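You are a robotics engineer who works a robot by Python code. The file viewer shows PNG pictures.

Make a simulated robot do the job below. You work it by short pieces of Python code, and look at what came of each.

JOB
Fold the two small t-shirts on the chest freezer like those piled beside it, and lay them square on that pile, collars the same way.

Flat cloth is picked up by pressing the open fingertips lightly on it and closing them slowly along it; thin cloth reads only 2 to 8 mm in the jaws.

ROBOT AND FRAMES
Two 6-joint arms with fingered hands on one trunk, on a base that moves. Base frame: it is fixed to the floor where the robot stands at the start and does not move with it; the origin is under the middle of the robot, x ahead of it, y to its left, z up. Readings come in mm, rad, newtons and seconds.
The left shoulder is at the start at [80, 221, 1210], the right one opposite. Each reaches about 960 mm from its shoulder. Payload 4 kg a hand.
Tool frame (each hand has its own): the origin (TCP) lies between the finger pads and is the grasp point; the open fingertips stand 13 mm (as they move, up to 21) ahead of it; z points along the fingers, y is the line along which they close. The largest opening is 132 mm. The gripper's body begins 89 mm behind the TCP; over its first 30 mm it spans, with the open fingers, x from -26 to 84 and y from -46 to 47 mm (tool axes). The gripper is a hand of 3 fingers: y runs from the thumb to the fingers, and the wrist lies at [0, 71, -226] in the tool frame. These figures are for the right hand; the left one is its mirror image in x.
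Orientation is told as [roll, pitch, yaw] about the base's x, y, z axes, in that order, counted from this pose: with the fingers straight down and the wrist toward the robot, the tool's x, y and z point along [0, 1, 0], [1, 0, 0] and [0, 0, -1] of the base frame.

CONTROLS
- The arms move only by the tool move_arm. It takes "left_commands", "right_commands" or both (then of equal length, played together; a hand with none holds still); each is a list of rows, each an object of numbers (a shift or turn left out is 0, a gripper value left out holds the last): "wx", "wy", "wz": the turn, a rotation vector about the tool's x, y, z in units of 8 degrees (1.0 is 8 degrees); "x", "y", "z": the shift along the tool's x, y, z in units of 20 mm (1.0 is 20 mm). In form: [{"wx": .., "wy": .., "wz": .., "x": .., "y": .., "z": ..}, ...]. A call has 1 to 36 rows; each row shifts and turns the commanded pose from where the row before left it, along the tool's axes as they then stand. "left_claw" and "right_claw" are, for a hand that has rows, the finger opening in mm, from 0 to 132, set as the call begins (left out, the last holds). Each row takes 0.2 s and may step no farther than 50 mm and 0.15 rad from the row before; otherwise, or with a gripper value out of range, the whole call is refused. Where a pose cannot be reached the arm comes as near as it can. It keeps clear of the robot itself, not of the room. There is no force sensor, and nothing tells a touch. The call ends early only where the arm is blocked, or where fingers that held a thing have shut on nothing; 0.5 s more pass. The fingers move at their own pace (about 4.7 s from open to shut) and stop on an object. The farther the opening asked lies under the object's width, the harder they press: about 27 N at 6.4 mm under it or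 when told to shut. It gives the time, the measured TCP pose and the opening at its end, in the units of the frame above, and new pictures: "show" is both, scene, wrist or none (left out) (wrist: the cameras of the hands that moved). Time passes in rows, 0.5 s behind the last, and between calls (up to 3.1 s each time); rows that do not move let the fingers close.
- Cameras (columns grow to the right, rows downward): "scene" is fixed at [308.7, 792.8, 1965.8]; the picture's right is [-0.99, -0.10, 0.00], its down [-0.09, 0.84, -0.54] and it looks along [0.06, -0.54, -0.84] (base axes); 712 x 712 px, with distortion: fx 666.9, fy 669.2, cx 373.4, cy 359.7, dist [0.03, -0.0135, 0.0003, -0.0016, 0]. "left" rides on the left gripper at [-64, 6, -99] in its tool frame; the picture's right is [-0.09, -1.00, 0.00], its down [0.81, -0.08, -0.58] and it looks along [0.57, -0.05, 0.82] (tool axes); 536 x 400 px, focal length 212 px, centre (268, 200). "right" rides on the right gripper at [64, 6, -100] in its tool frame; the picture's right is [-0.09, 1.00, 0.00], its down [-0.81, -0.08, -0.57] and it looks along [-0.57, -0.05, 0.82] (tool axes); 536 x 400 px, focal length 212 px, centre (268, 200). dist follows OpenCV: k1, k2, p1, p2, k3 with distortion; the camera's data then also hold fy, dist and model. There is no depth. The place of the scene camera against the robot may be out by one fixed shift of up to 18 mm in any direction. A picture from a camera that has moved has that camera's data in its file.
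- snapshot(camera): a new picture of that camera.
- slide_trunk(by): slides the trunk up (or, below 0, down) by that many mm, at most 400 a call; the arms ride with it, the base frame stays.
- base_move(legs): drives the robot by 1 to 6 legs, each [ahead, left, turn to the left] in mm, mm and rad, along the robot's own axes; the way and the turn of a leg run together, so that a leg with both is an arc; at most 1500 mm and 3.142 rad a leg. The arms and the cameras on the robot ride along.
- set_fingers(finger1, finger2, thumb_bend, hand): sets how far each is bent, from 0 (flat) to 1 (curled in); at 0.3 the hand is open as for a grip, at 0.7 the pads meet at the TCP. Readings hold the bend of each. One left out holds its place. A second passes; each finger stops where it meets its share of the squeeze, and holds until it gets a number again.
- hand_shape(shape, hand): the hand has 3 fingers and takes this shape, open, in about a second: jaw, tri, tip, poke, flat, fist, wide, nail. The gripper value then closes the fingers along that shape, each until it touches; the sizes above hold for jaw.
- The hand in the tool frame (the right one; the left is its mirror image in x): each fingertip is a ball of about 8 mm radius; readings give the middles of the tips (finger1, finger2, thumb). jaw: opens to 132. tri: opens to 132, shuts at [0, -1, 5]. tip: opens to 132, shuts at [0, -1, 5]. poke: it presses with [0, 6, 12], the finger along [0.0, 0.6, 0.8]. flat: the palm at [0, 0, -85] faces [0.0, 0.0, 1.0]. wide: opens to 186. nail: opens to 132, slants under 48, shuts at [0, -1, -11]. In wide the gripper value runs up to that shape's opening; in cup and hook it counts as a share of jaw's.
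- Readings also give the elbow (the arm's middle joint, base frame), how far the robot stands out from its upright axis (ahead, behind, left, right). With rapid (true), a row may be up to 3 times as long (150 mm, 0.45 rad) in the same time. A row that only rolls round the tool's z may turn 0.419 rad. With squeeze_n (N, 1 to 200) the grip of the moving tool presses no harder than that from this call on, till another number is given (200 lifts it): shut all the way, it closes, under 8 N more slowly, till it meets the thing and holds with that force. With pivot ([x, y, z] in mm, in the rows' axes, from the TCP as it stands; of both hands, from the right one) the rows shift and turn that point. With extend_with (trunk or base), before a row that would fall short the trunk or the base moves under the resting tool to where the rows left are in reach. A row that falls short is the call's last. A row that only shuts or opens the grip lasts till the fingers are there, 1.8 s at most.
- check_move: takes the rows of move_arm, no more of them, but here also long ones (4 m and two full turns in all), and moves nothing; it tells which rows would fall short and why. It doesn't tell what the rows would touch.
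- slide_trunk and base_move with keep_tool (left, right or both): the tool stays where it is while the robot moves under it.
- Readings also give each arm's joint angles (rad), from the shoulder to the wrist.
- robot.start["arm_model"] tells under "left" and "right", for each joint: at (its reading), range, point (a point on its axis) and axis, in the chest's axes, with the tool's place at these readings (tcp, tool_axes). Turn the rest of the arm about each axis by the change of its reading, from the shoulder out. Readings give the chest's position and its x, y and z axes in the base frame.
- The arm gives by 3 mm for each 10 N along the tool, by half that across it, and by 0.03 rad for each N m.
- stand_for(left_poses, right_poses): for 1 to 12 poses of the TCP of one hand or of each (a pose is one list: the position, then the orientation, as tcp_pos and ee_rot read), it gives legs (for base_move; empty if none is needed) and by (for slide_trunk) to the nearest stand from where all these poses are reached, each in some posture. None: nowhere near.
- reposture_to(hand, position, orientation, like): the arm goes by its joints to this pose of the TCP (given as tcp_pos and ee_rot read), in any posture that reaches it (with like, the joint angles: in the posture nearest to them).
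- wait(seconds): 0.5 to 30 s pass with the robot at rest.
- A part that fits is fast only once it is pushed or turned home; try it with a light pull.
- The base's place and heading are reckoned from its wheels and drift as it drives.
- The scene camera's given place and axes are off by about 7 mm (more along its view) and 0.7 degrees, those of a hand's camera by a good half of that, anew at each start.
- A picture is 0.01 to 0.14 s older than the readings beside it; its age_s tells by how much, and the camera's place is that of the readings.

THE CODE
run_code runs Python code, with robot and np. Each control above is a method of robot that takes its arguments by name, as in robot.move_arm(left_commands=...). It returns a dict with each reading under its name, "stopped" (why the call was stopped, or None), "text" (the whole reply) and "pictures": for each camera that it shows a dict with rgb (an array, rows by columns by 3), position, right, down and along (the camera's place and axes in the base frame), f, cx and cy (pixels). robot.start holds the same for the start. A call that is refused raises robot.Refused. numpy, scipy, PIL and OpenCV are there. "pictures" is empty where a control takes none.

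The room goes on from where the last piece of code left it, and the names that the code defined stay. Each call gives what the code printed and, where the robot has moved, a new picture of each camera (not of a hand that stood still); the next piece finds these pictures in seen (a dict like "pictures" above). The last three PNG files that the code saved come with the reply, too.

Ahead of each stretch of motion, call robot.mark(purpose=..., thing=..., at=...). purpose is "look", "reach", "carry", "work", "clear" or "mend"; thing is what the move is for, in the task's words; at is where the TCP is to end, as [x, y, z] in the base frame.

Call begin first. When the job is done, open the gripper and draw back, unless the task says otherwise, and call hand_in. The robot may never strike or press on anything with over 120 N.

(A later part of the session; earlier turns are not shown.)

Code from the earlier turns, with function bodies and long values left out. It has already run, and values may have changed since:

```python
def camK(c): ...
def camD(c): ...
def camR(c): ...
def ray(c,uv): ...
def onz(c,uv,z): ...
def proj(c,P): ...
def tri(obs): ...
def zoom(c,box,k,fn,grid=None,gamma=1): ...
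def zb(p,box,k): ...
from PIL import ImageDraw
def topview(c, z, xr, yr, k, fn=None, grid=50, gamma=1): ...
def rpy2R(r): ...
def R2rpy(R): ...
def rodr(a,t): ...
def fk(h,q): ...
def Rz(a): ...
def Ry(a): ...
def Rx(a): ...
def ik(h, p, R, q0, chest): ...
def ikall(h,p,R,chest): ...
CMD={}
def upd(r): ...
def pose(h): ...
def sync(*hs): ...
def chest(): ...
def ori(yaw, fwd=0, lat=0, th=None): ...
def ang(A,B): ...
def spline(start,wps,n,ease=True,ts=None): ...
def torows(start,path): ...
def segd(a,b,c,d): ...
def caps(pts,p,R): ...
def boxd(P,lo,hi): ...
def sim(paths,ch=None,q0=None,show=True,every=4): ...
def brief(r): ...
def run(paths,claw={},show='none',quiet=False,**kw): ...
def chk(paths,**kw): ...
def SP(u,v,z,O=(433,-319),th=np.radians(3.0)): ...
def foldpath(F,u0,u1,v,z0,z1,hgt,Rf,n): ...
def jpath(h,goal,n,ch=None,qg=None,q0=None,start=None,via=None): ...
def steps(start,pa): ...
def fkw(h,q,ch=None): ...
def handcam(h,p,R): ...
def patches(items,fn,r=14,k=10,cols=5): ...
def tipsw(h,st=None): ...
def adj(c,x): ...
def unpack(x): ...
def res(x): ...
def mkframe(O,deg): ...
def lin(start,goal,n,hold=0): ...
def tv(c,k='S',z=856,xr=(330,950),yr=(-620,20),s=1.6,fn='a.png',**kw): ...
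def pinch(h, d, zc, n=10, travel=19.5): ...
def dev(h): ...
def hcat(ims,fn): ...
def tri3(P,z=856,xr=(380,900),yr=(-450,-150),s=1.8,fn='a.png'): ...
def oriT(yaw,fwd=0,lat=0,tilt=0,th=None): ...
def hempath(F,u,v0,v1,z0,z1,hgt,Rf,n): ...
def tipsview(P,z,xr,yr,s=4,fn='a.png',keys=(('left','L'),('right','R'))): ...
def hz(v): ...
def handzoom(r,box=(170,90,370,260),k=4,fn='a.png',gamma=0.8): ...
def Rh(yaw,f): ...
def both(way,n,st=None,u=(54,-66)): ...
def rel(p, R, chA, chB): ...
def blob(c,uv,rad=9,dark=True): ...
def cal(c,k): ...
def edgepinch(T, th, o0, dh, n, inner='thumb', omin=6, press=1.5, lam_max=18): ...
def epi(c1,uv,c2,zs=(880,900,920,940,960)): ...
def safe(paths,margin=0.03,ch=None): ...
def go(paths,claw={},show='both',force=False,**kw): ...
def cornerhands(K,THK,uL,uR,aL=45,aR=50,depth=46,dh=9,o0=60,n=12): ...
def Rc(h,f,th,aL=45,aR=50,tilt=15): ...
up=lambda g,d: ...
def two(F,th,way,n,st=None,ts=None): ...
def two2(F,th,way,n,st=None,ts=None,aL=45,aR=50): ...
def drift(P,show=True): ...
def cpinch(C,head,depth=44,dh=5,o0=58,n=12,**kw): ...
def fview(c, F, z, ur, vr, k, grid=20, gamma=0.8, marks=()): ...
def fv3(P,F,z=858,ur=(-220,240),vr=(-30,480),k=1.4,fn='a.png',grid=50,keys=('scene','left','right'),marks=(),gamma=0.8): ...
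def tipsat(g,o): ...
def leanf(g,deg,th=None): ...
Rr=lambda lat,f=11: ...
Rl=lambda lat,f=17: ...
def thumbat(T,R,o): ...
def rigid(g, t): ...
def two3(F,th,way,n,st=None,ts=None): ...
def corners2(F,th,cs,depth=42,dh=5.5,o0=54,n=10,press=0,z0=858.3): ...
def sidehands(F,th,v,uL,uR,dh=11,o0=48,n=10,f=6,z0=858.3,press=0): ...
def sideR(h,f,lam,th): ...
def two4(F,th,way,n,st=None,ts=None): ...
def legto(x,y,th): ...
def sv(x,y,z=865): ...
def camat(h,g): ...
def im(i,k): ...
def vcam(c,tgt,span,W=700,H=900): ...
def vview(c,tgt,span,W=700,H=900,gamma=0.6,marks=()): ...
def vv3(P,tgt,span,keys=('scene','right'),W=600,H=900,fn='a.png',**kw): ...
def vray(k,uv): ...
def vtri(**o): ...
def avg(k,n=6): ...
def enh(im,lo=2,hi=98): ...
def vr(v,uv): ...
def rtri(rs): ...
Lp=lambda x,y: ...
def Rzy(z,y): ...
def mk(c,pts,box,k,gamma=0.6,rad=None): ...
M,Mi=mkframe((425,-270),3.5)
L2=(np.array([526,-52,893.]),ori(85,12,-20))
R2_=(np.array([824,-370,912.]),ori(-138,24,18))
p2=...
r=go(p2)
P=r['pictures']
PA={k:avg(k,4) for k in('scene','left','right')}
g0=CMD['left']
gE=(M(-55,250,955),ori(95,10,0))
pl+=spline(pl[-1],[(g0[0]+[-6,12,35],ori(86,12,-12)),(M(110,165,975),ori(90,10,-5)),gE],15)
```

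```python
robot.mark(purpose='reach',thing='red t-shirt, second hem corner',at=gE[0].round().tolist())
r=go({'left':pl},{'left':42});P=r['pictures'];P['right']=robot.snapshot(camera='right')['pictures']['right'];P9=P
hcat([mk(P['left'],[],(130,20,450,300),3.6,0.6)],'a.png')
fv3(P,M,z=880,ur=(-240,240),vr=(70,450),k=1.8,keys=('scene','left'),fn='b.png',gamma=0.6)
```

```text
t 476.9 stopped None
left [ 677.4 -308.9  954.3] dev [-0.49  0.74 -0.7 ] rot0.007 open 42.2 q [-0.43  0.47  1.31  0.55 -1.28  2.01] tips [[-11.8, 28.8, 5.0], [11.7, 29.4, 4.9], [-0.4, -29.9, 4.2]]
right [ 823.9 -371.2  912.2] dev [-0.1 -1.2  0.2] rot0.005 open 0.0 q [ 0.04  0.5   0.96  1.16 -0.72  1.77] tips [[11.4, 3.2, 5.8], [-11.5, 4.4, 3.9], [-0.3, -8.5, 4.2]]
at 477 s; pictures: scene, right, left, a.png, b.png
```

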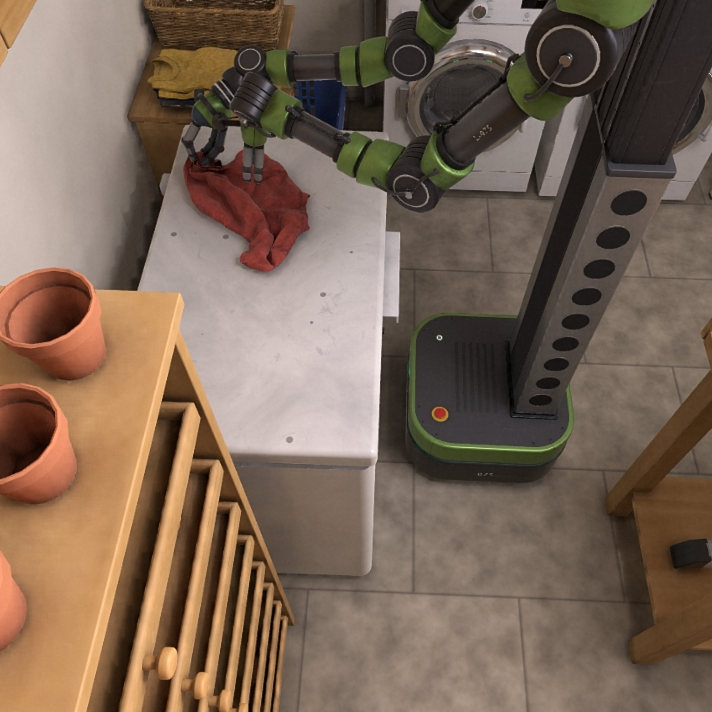

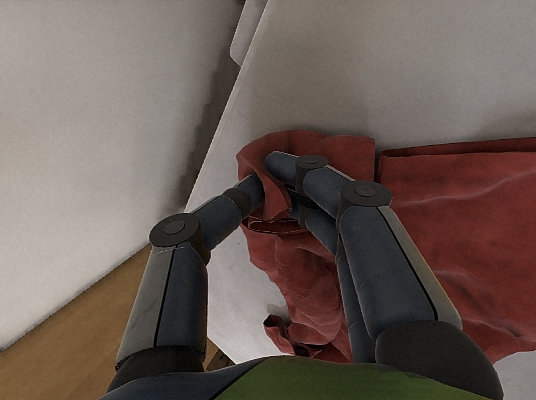

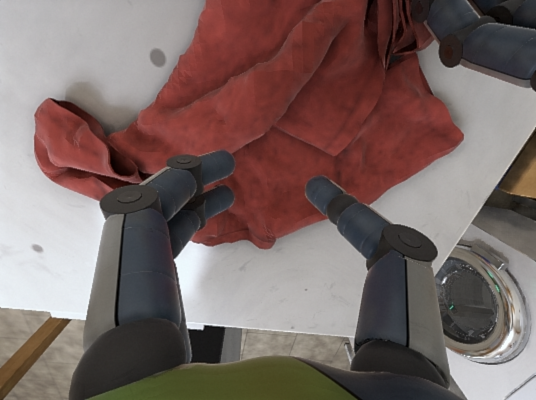

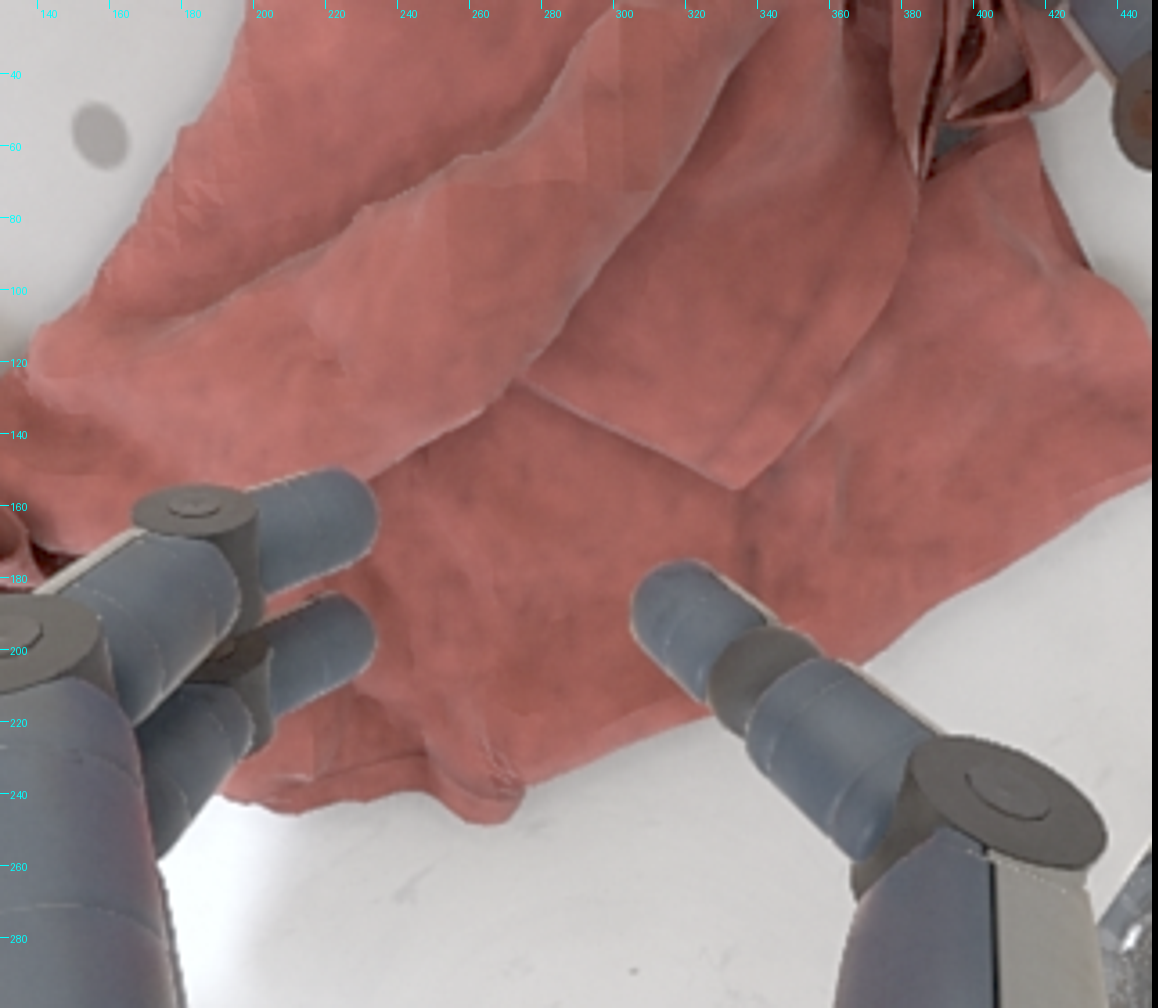

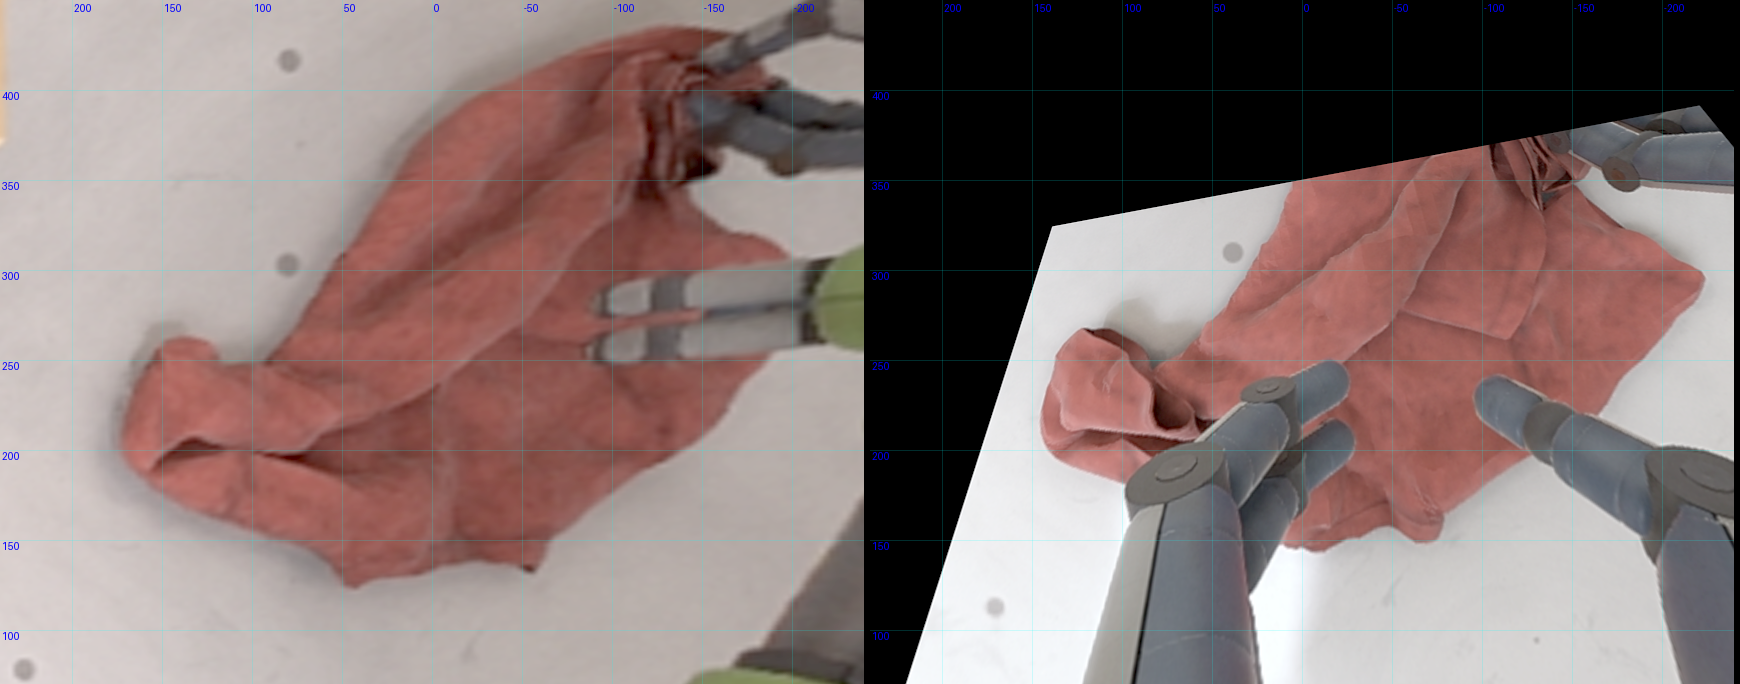

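```python
PA={k:avg(k,4) for k in('scene','left','right')}
cL=cal(PA['left'],'L');cS=cal(PA['scene'],'S');cR=cal(PA['right'],'R')
print(drift(P9))
pts=[onz(cL,(334,155),z) for z in(855,865,875,885,895)]+[onz(cL,(385,68),z) for z in(860,880,900)]+[onz(cL,(273,126),z) for z in(860,880,900)]
print([Mi(p_).round().tolist() for p_ in pts])
hcat([mk(cS,pts,(190,130,300,230),8,0.55,rad=1.5),mk(cR,pts,(230,130,536,400),3,0.5,rad=1.5)],'a.png')
hcat([enh(mk(cL,[],(250,20,430,190),5.5,0.7))],'b.png')
```

```text
left 4 [ 3.17 -5.21]
[ 3.17 -5.21  0.  ]
[[-123.0, 258.0], [-120.0, 259.0], [-116.0, 261.0], [-112.0, 263.0], [-108.0, 265.0], [-142.0, 338.0], [-132.0, 334.0], [-123.0, 330.0], [-56.0, 275.0], [-55.0, 277.0], [-53.0, 279.0]]
at 477 s; pictures: a.png, b.png
```

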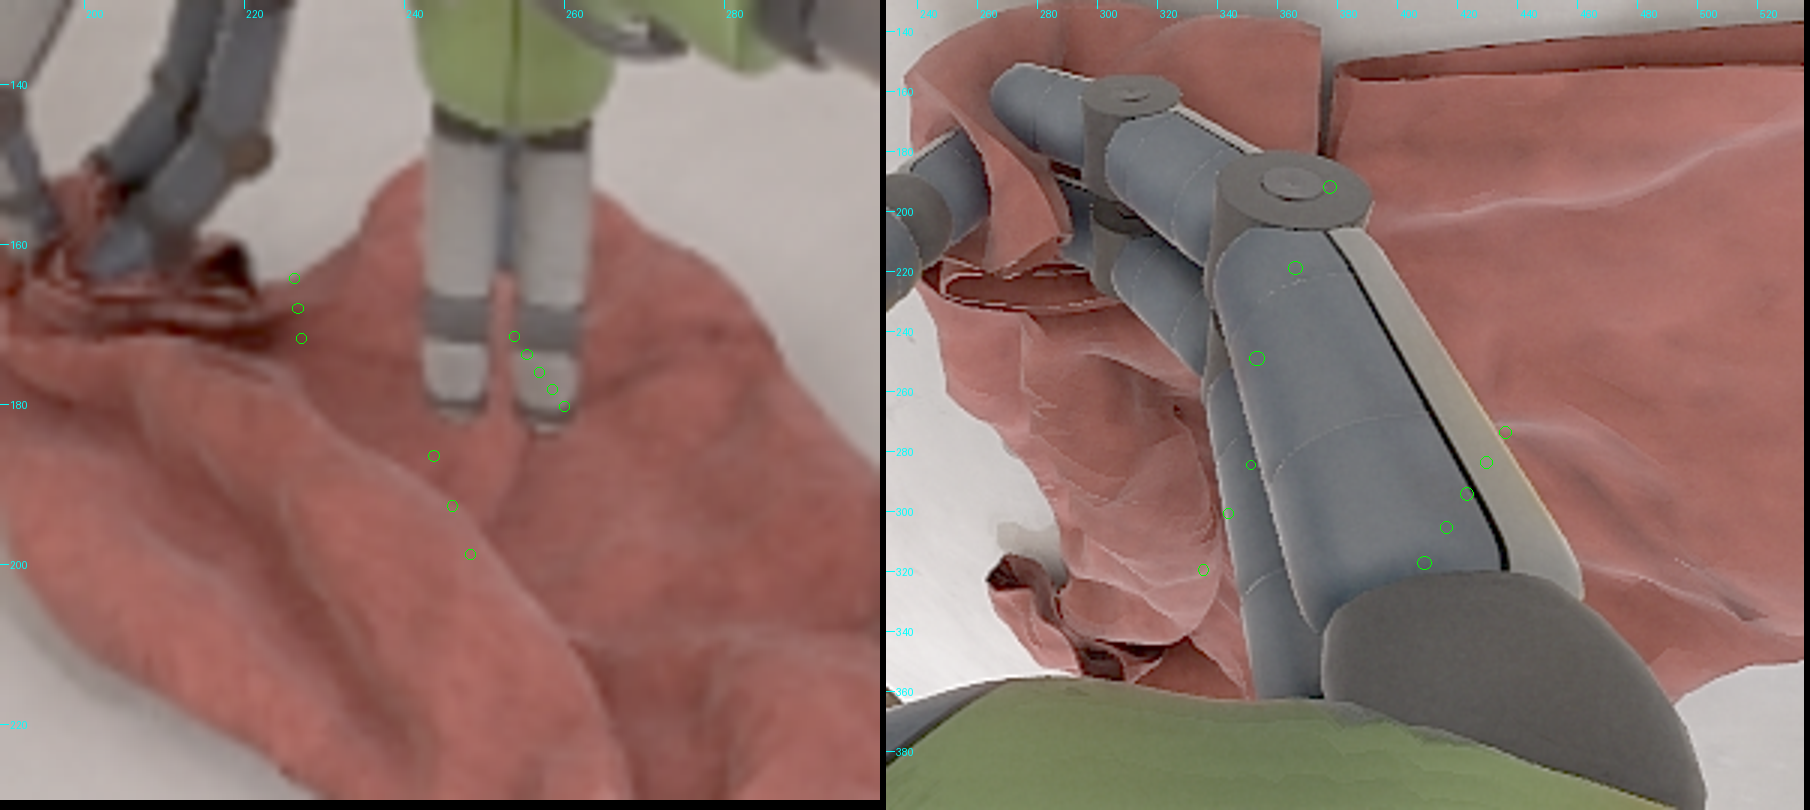

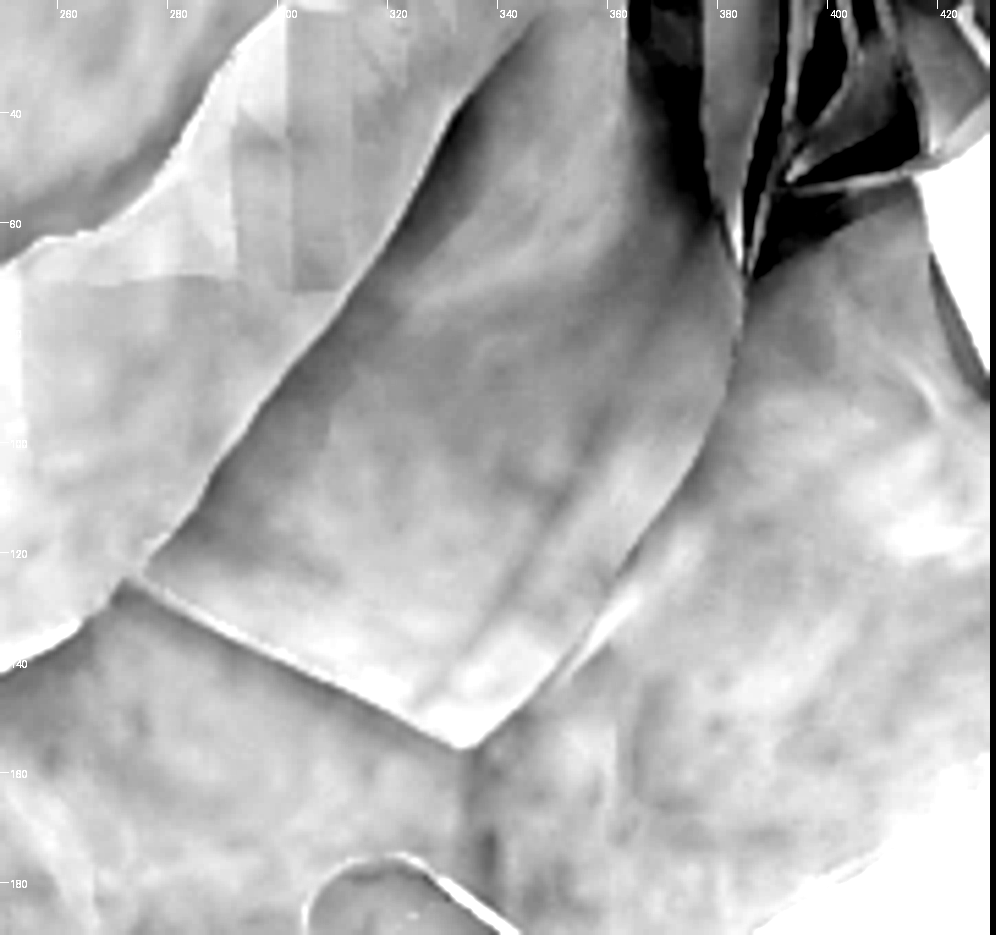

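```python
S=avg('scene',12)
a=enh(mk(S,[],(220,150,290,215),13,0.8),5,95);d=ImageDraw.Draw(a)
for z in(860,875,890):
    uv=proj(cS,[onz(cL,(334,155),z),onz(cL,(273,126),z)]);uv=(uv+.5-[220,150])*13
    for x,y in uv: d.ellipse([x-4,y-4,x+4,y+4],outline=(0,255,0));d.text((x+6,y),str(z),fill=(255,255,0))
a.save('a.png')
```

```text
at 477 s; pictures: a.png
```

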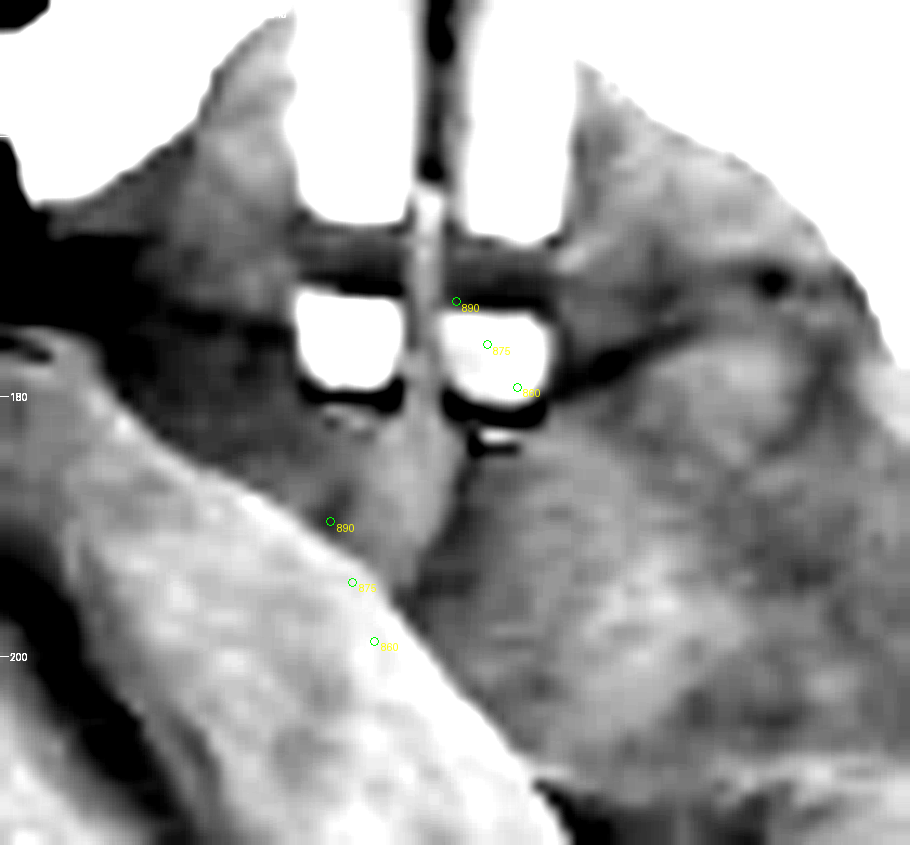

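```python
grE=(M(-120,372,1125),ori(-132,20,35))
glE=(M(-108,195,1015),Rzy((0.86,-0.05,-0.5),(0.05,1,0)))
pl=spline(CMD['left'],[(M(-80,205,985),ori(92,35,0)),glE],12)
pr=spline(CMD['right'],[grE],12)
pa={'left':pl,'right':pr};sim(pa,every=3);ok=safe(pa);print(ok)
```

```text
0 | l [ 672 -312  958] q[-0.44  0.43  1.36  0.53 -1.26  2.  ] e0 dq0.05 freezer167 | r [ 823 -370  923] q[ 0.05  0.5   0.97  1.16 -0.74  1.8 ] e0 dq0.02 freezer120  self61 
 3 | l [ 646 -326  973] q[-0.53  0.27  1.59  0.41 -1.14  1.98] e0 dq0.07 freezer175 | r [ 818 -369  974] q[ 0.07  0.47  1.14  1.1  -0.85  1.96] e0 dq0.06 freezer169  self82 
 6 | l [ 632 -344  992] q[-0.63  0.14  1.72  0.29 -0.93  1.89] e0 dq0.07 freezer177 | r [ 812 -368 1041] q[ 0.1   0.48  1.3   1.09 -0.98  2.13] e0 dq0.05 freezer233  self92 
 9 | l [ 627 -359 1008] q[-0.69  0.07  1.75  0.26 -0.72  1.73] e0 dq0.06 freezer175 | r [ 806 -367 1100] q[ 0.12  0.51  1.4   1.11 -1.08  2.26] e0 dq0.04 freezer240  self104 
11 | l [ 626 -366 1015] q[-0.7   0.04  1.74  0.27 -0.63  1.64] e0 dq0.04 freezer172 | r [ 804 -367 1125] q[ 0.13  0.52  1.43  1.12 -1.12  2.31] e0 dq0.02 freezer243  self109 
True
at 477 s; pictures: none, as the robot has not moved
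```

```python
robot.mark(purpose='reach',thing='red t-shirt, second hem corner',at=glE[0].round().tolist())
r=go(pa);P=r['pictures'];P10=P
vv3(P,M(-100,310,980),360,keys=('scene','left','right'),W=600,H=800)
```

```text
t 480.6 stopped None
left [ 625.9 -364.9 1014.6] dev [-0.33  0.99 -0.4 ] rot0.004 open 42.2 q [-0.71  0.04  1.75  0.26 -0.64  1.65] tips [[-11.8, 28.8, 5.0], [11.7, 29.4, 4.9], [-0.4, -29.9, 4.2]]
right [ 803.4 -366.4 1125.4] dev [-0.23  0.67  0.4 ] rot0.003 open 0.0 q [ 0.13  0.52  1.45  1.12 -1.12  2.31] tips [[12.1, 4.5, 5.5], [-11.5, 4.4, 3.9], [-0.3, -8.5, 4.2]]
at 481 s; pictures: scene, right, left, a.png
```

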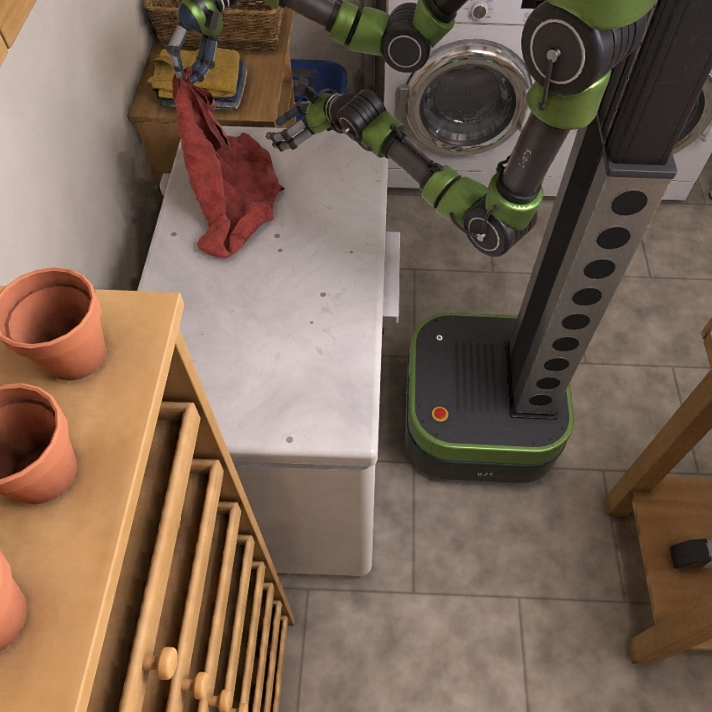

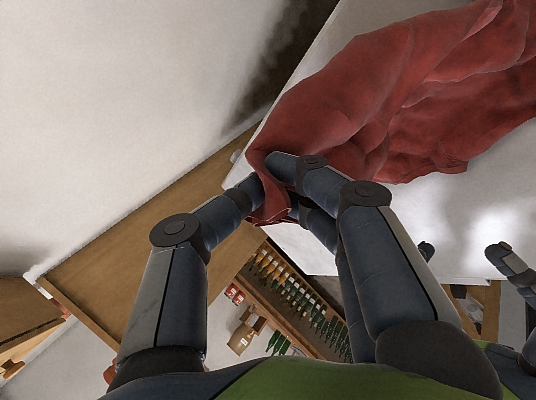

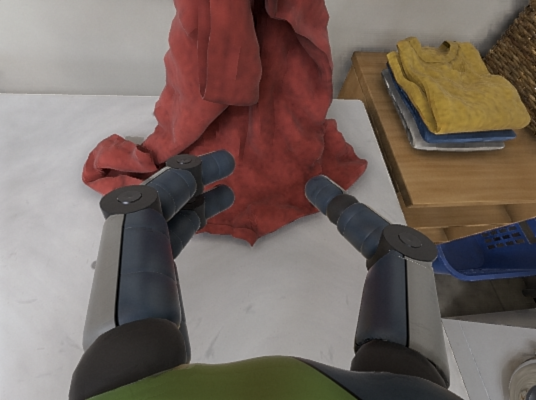

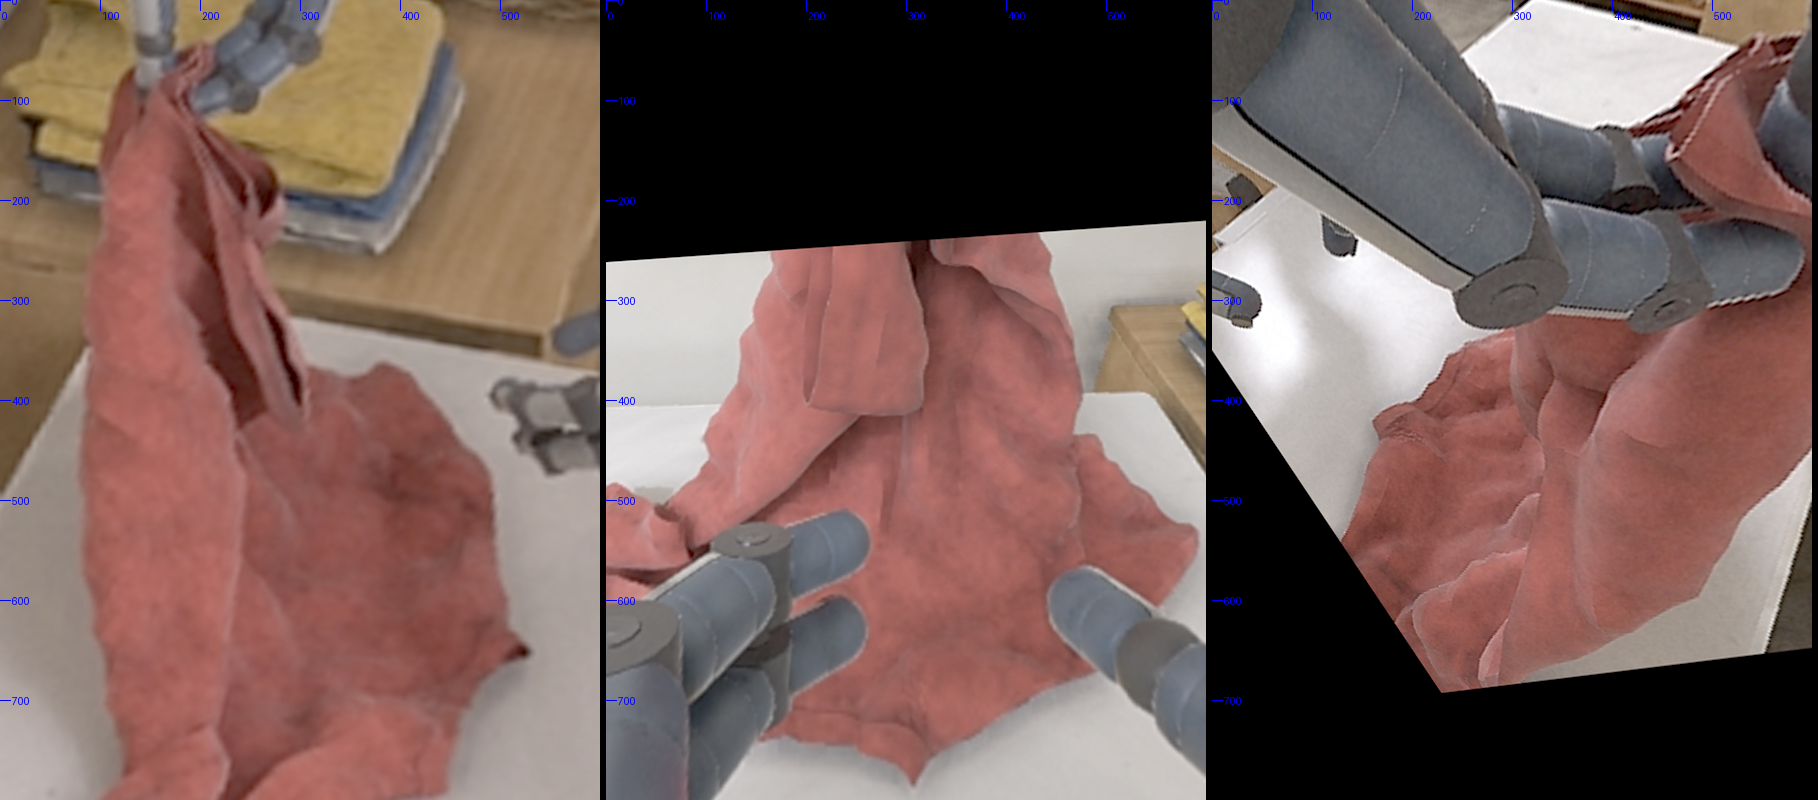

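```python
PA={k:avg(k,4) for k in('scene','left')}
cL=cal(PA['left'],'L');cS=cal(PA['scene'],'S')
ims=[mk(cL,[],(170,0,300,130),7,0.6)]
pts=[]
for uv in[(256,103),(203,99),(258,70)]:
    o,d=ray(cL,uv);d=d/np.linalg.norm(d);pts+=[o+d*t for t in(190,210,230,250)]
ims.append(mk(cS,pts,(175,80,250,170),10,0.6,rad=1))
hcat(ims,'a.png');print([(p_.round().tolist(),Mi(p_).round().tolist(),proj(cS,p_).round().tolist()) for p_ in pts])
```

```text
[([712.0, -356.0, 999.0], [-103.0, 282.0], [[239.0, 136.0]]), ([727.0, -356.0, 986.0], [-105.0, 297.0], [[233.0, 140.0]]), ([743.0, -356.0, 973.0], [-106.0, 312.0], [[227.0, 144.0]]), ([758.0, -357.0, 960.0], [-107.0, 327.0], [[222.0, 148.0]]), ([710.0, -315.0, 1002.0], [-62.0, 281.0], [[236.0, 147.0]]), ([724.0, -311.0, 989.0], [-59.0, 296.0], [[230.0, 153.0]]), ([739.0, -306.0, 977.0], [-55.0, 311.0], [[223.0, 158.0]]), ([754.0, -302.0, 964.0], [-52.0, 326.0], [[217.0, 164.0]]), ([726.0, -357.0, 1017.0], [-105.0, 295.0], [[231.0, 128.0]]), ([743.0, -357.0, 1006.0], [-106.0, 312.0], [[224.0, 131.0]]), ([759.0, -357.0, 995.0], [-108.0, 329.0], [[218.0, 135.0]]), ([776.0, -358.0, 984.0], [-109.0, 345.0], [[211.0, 138.0]])]
at 481 s; pictures: a.png
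```

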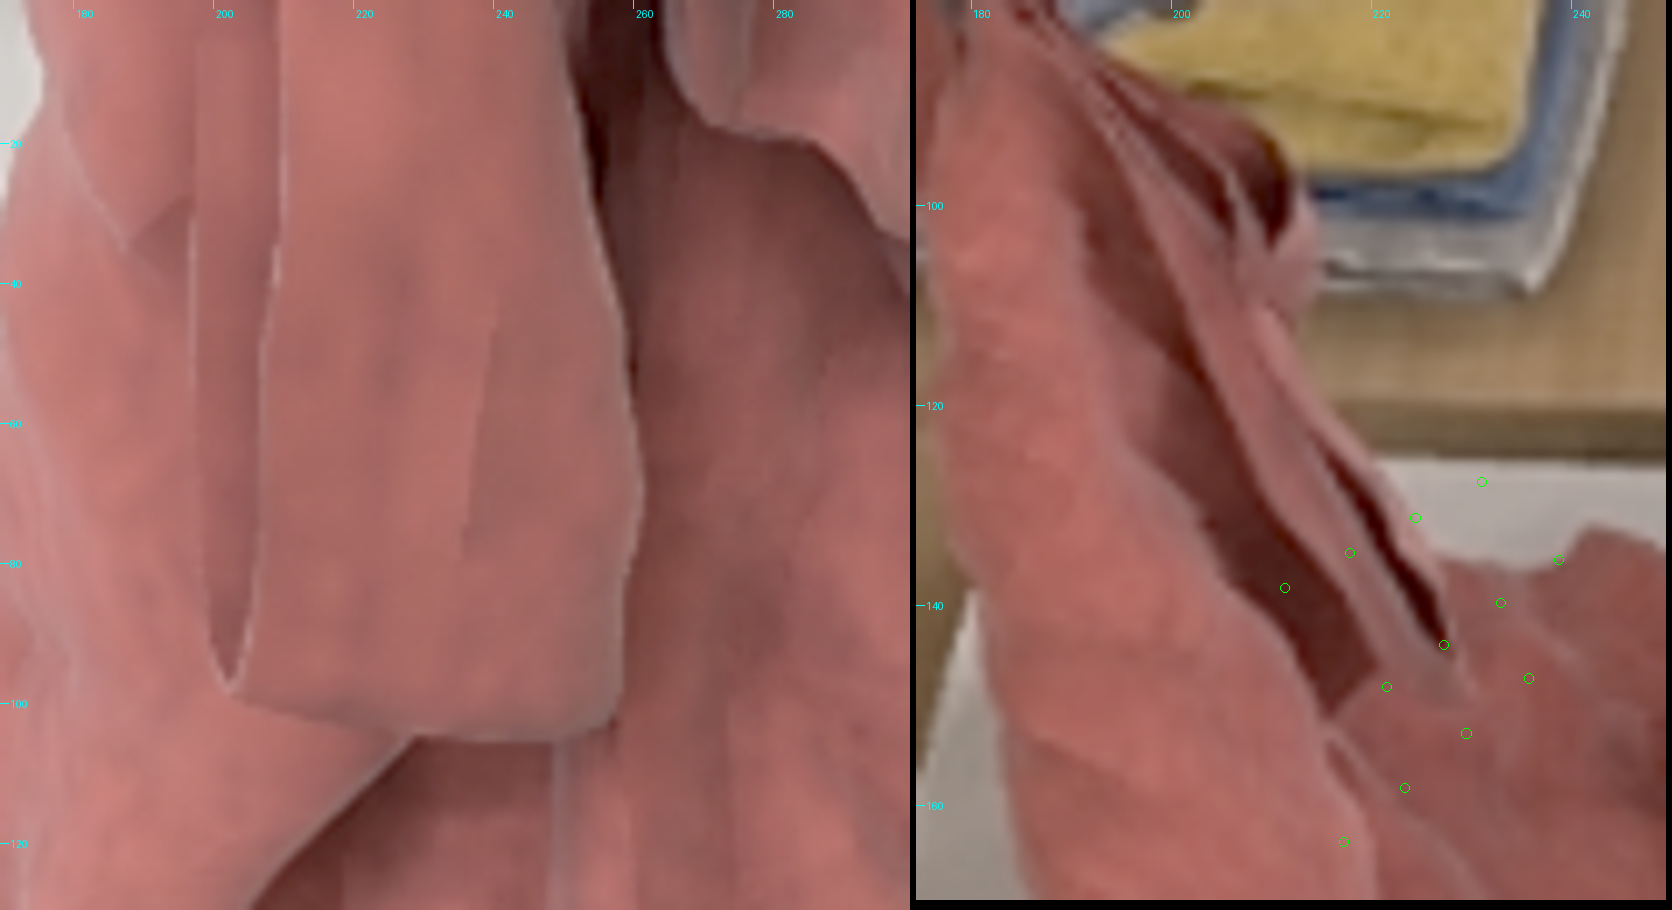

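```python
C2,e=tri([(cL,(202.5,98)),(cS,(229,147.5))]);print(C2,e)
H1,e=tri([(cL,(208,45)),(cS,(217.5,126.5))]);print(H1,e)
for uvS in[(215.5,122.5),(219.5,129),(222,134)]:
    print(uvS,[ (uv,tri([(cL,uv),(cS,uvS)])[0].round().tolist(),round(tri([(cL,uv),(cS,uvS)])[1][0],1)) for uv in[(209,20),(208.5,35),(207.5,55),(207,70)]])
print(tri([(cL,(261,70)),(cS,(224,131))]),tri([(cL,(257,101)),(cS,(228,142))]))
for z_,y_ in[((0.25,-0.9,-0.35),(0.8,0.3,-0.5)),((0.42,-0.84,-0.35),(0.75,0.45,-0.5)),((0.35,-0.8,-0.48),(0.75,0.5,-0.4))]:
    Rg=Rzy(z_,y_);print(ik('left',np.array([738,-331,1003.]),Rg,np.array([0.1,0.5,0,1,1.4,-1.3,0.7]),chest())[:2])
```

```text
[ 721.89 -313.13  997.64] [4.111307287667673, 4.111307287667649]
[ 739.86 -324.05 1034.45] [9.417361467707886, 9.417361467708039]
(215.5, 122.5) [((209, 20), [744.0, -325.0, 1045.0], 7.0), ((208.5, 35), [743.0, -326.0, 1041.0], 10.9), ((207.5, 55), [740.0, -326.0, 1035.0], 16.6), ((207, 70), [737.0, -326.0, 1031.0], 21.2)]
(219.5, 129) [((209, 20), [740.0, -322.0, 1040.0], 0.3), ((208.5, 35), [738.0, -323.0, 1036.0], 3.6), ((207.5, 55), [736.0, -323.0, 1030.0], 9.3), ((207, 70), [734.0, -323.0, 1025.0], 13.9)]
(222, 134) [((209, 20), [737.0, -320.0, 1036.0], 5.7), ((208.5, 35), [736.0, -320.0, 1031.0], 1.8), ((207.5, 55), [734.0, -321.0, 1025.0], 3.9), ((207, 70), [732.0, -321.0, 1020.0], 8.6)]
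(array([ 744.85, -359.64, 1004.99]), [0.12014671589472681, 0.12014671589462322]) (array([ 740.24, -357.41,  977.63]), [0.26153711089101284, 0.26153711089074577])
(array([-0.15,  0.88,  0.  ,  0.21,  1.49, -1.72,  0.14]), 17.056456159038547)
(array([-0.15,  0.69,  0.  ,  0.54,  1.59, -1.6 ,  0.27]), 1.7615524342560503e-13)
(array([-0.16,  0.71,  0.  ,  0.61,  1.43, -1.63,  0.39]), 2.6214374396433416e-13)
at 481 s; pictures: none, as the robot has not moved
```

```python
Rg=Rzy((0.52,-0.77,-0.37),(0.80,0.58,-0.1));Tp=np.array([738,-333,1007.]);Tg=Tp-4.5*Rg[:,2]-5*Rg[:,1]
gpre=(Tg-52*Rg[:,2],Rg)
pl=spline(CMD['left'],[(np.array([665,-312,1024.]),Rzy((0.72,-0.5,-0.45),(0.5,0.85,-0.05))),gpre],9)
q=sim({'left':pl},every=4);ok=safe({'left':pl});sim({'left':[(Tg,Rg)]},q0=q)
if ok:
    robot.mark(purpose='reach',thing='red t-shirt, second hem corner',at=Tg.round().tolist())
    r=go({'left':pl},{'left':30});P=r['pictures'];P11=P
    tp=tipsat((Tg,Rg),30)
    hcat([mk(cal(P['left'],'L'),tp,(170,50,370,250),4.4,rad=8),mk(cal(P['scene'],'S'),tp,(175,80,275,180),8.8,rad=8)],'a.png')
```

```text
0 | l [ 630 -358 1016] q[-0.65  0.03  1.75  0.45 -0.66  1.46] e0 dq0.19 freezer173  self122 
 4 | l [ 664 -313 1024] q[-0.28  0.12  1.63  1.15 -1.19  0.71] e0 dq0.17 freezer176  self142 
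 8 | l [ 705 -292 1028] q[-0.11  0.4   1.18  1.35 -1.63  0.33] e0 dq0.10 freezer171  self119 
 0 | l [ 732 -332 1009] q[-0.18  0.52  0.94  1.35 -1.53  0.23] e0 dq0.25 freezer152  self98 
t 483.0 stopped None
left [ 704.  -290.7 1027.3] dev [-0.61  1.74 -1.09] rot0.003 open 29.2 q [-0.12  0.4   1.2   1.35 -1.63  0.34] tips [[-12.1, 22.0, 4.7], [11.3, 23.4, 4.8], [0.6, -24.0, 4.7]]
right [ 803.3 -365.8 1125.5] dev [-0.33  1.27  0.5 ] rot0.003 open 0.0 q [ 0.13  0.52  1.45  1.12 -1.12  2.31] tips [[12.1, 4.5, 5.5], [-11.5, 4.4, 3.9], [-0.3, -8.5, 4.2]]
at 483 s; pictures: scene, left, a.png
```

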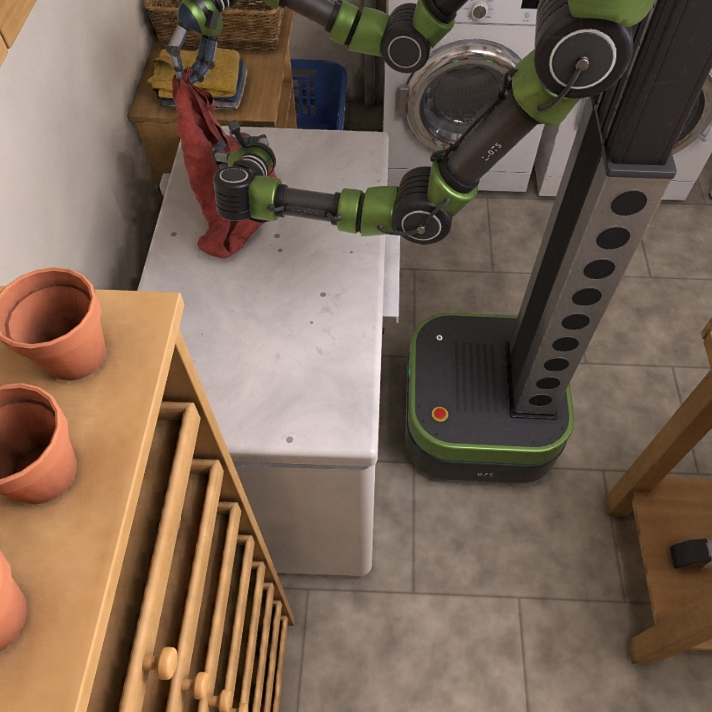

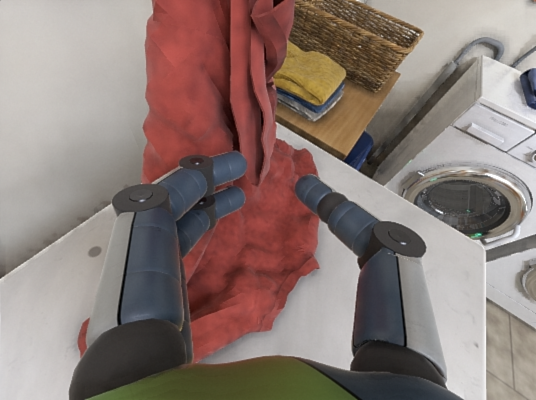

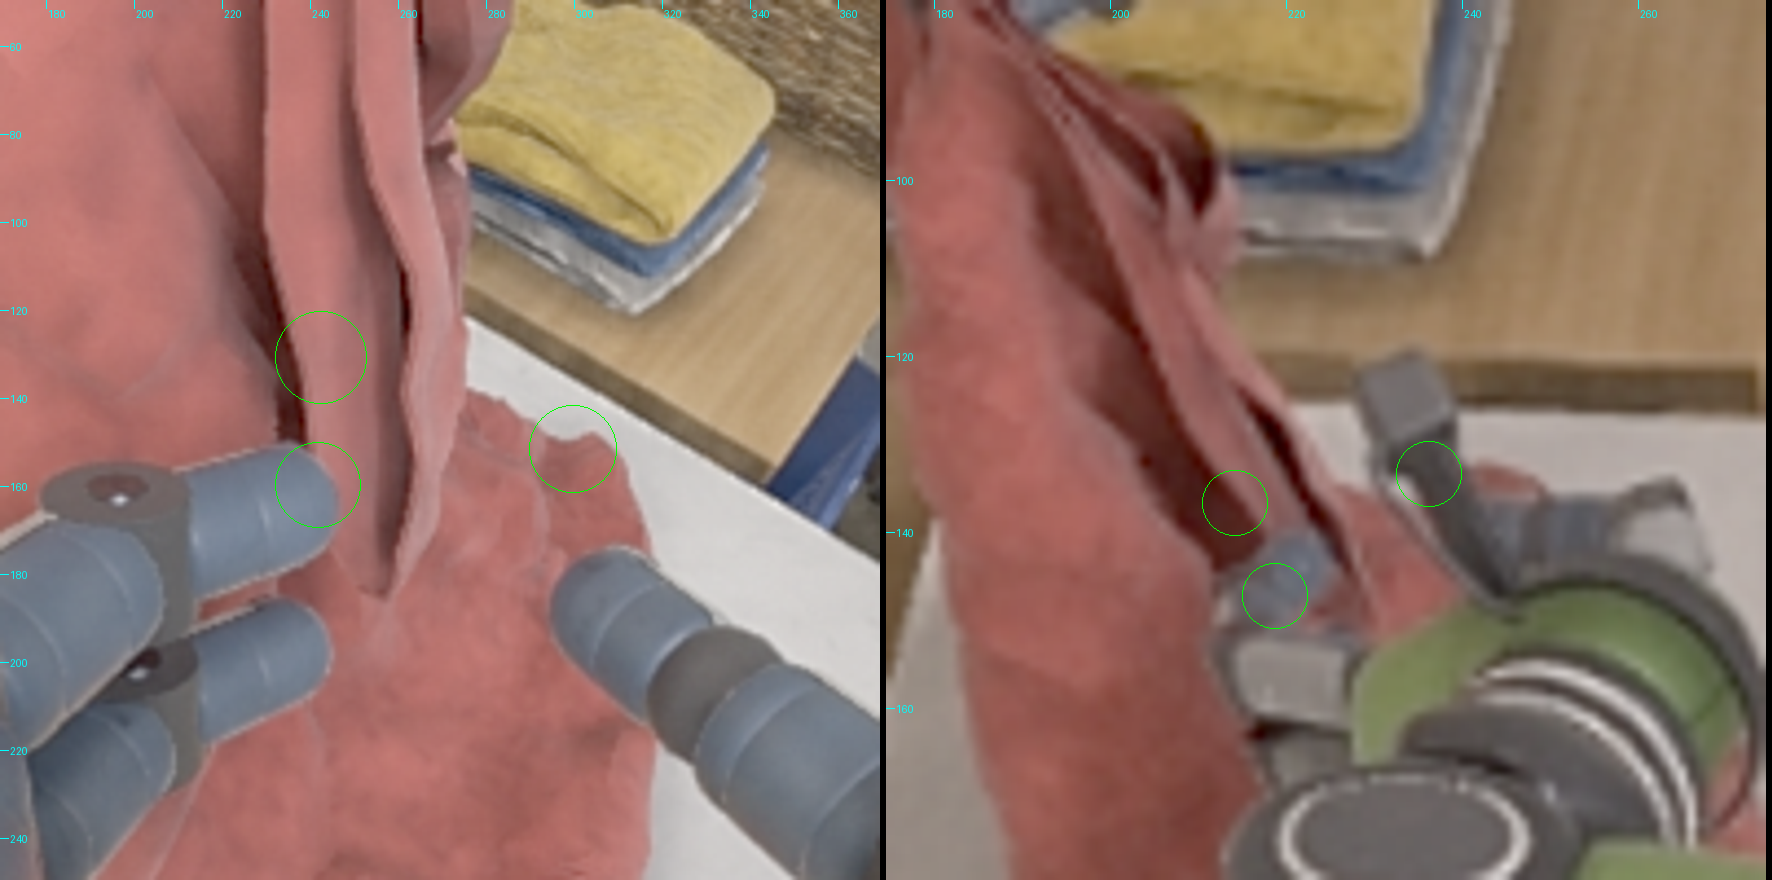

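```python
cL2=cal(P11['left'],'L')
Cc,e=tri([(cL,(202.5,98)),(cL2,(255.5,185))]);print('corner',Cc,e)
def match(c1,uv,c2,poly):
    best=None
    for a,b in zip(poly[:-1],poly[1:]):
        for t in np.linspace(0,1,20):
            w=np.array(a)*(1-t)+np.array(b)*t;p_,e=tri([(c1,uv),(c2,w)])
            if best is None or e[0]<best[1]: best=(p_,e[0],w)
    return best
rear=[(230,40),(230,100),(237,130),(240,165),(252,183)];front=[(251,60),(251,80),(262,112),(261,135),(263,160),(257,184)]
T=lambda p_:((p_-Tg)@Rg).round(1)
print('corner tool',T(Cc))
for uv in[(199,85),(197.5,65),(197,45),(197,25)]:
    p_,e,w=match(cL,uv,cL2,rear);print('rear',p_.round(),round(e,1),w.round(),T(p_))
for uv in[(206,85),(207,65),(209,40),(210,20)]:
    p_,e,w=match(cL,uv,cL2,front);print('front',p_.round(),round(e,1),w.round(),T(p_))
for a,b in[((188,35),(219,122)),((180,20),(205,68))]:
    p_,e=tri([(cL,a),(cL2,b)]);print('band',p_.round(),e,T(p_))
```

```text
corner [ 725.39 -310.33  990.11] [0.4796766689548269, 0.4796766689547717]
corner tool [ 24.9   9.9 -13.3]
rear [ 732. -308.  997.] 0.0 [248. 177.] [ 17.3  16.  -14.3]
rear [ 742. -308. 1007.] 0.1 [240. 161.] [  4.8  22.9 -13.4]
rear [ 746. -309. 1020.] 0.2 [238. 143.] [ -9.1  24.1 -14.3]
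rear [ 751. -311. 1032.] 0.2 [236. 125.] [-21.2  25.7 -14.6]
front [ 727. -315. 1001.] 0.0 [260. 173.] [ 13.1   7.3 -13.1]
front [ 730. -318. 1016.] 0.0 [263. 155.] [ -2.2   6.4 -14.6]
front [ 737. -321. 1030.] 0.0 [261. 133.] [-17.8   8.7 -13.9]
front [ 740. -323. 1041.] 0.1 [262. 116.] [-29.1   9.  -14.5]
band [ 758. -304. 1027.] [5.677138161876834, 5.677138161876825] [-16.7  36.2 -14.9]
band [ 761. -301. 1047.] [16.90244360542063, 16.902443605420764] [-36.2  38.2 -22.9]
at 483 s; pictures: none, as the robot has not moved
```

```python
Tg2=Tg+11.5*Rg[:,1]+4*Rg[:,2]
pl=spline(CMD['left'],[(Tg2-34*Rg[:,2],Rg),(Tg2,Rg)],7)
r=go({'left':pl},show='wrist');Pa=r['pictures']
hcat([mk(Pa['left'],[],(170,70,370,270),4.4)],'a.png')
```

```text
t 484.9 stopped None
left [ 743.2 -327.5 1005.9] dev [ 0.25  1.29 -0.65] rot0.003 open 29.2 q [-0.17  0.56  0.88  1.35 -1.54  0.2 ] tips [[-12.1, 22.0, 4.7], [11.3, 23.4, 4.8], [0.6, -24.0, 4.7]]
right [ 803.5 -366.1 1125.3] dev [-0.13  0.97  0.3 ] rot0.003 open 0.0 q [ 0.13  0.52  1.45  1.12 -1.12  2.31] tips [[12.1, 4.5, 5.5], [-11.5, 4.4, 3.9], [-0.3, -8.5, 4.2]]
at 485 s; pictures: scene, left, a.png
```

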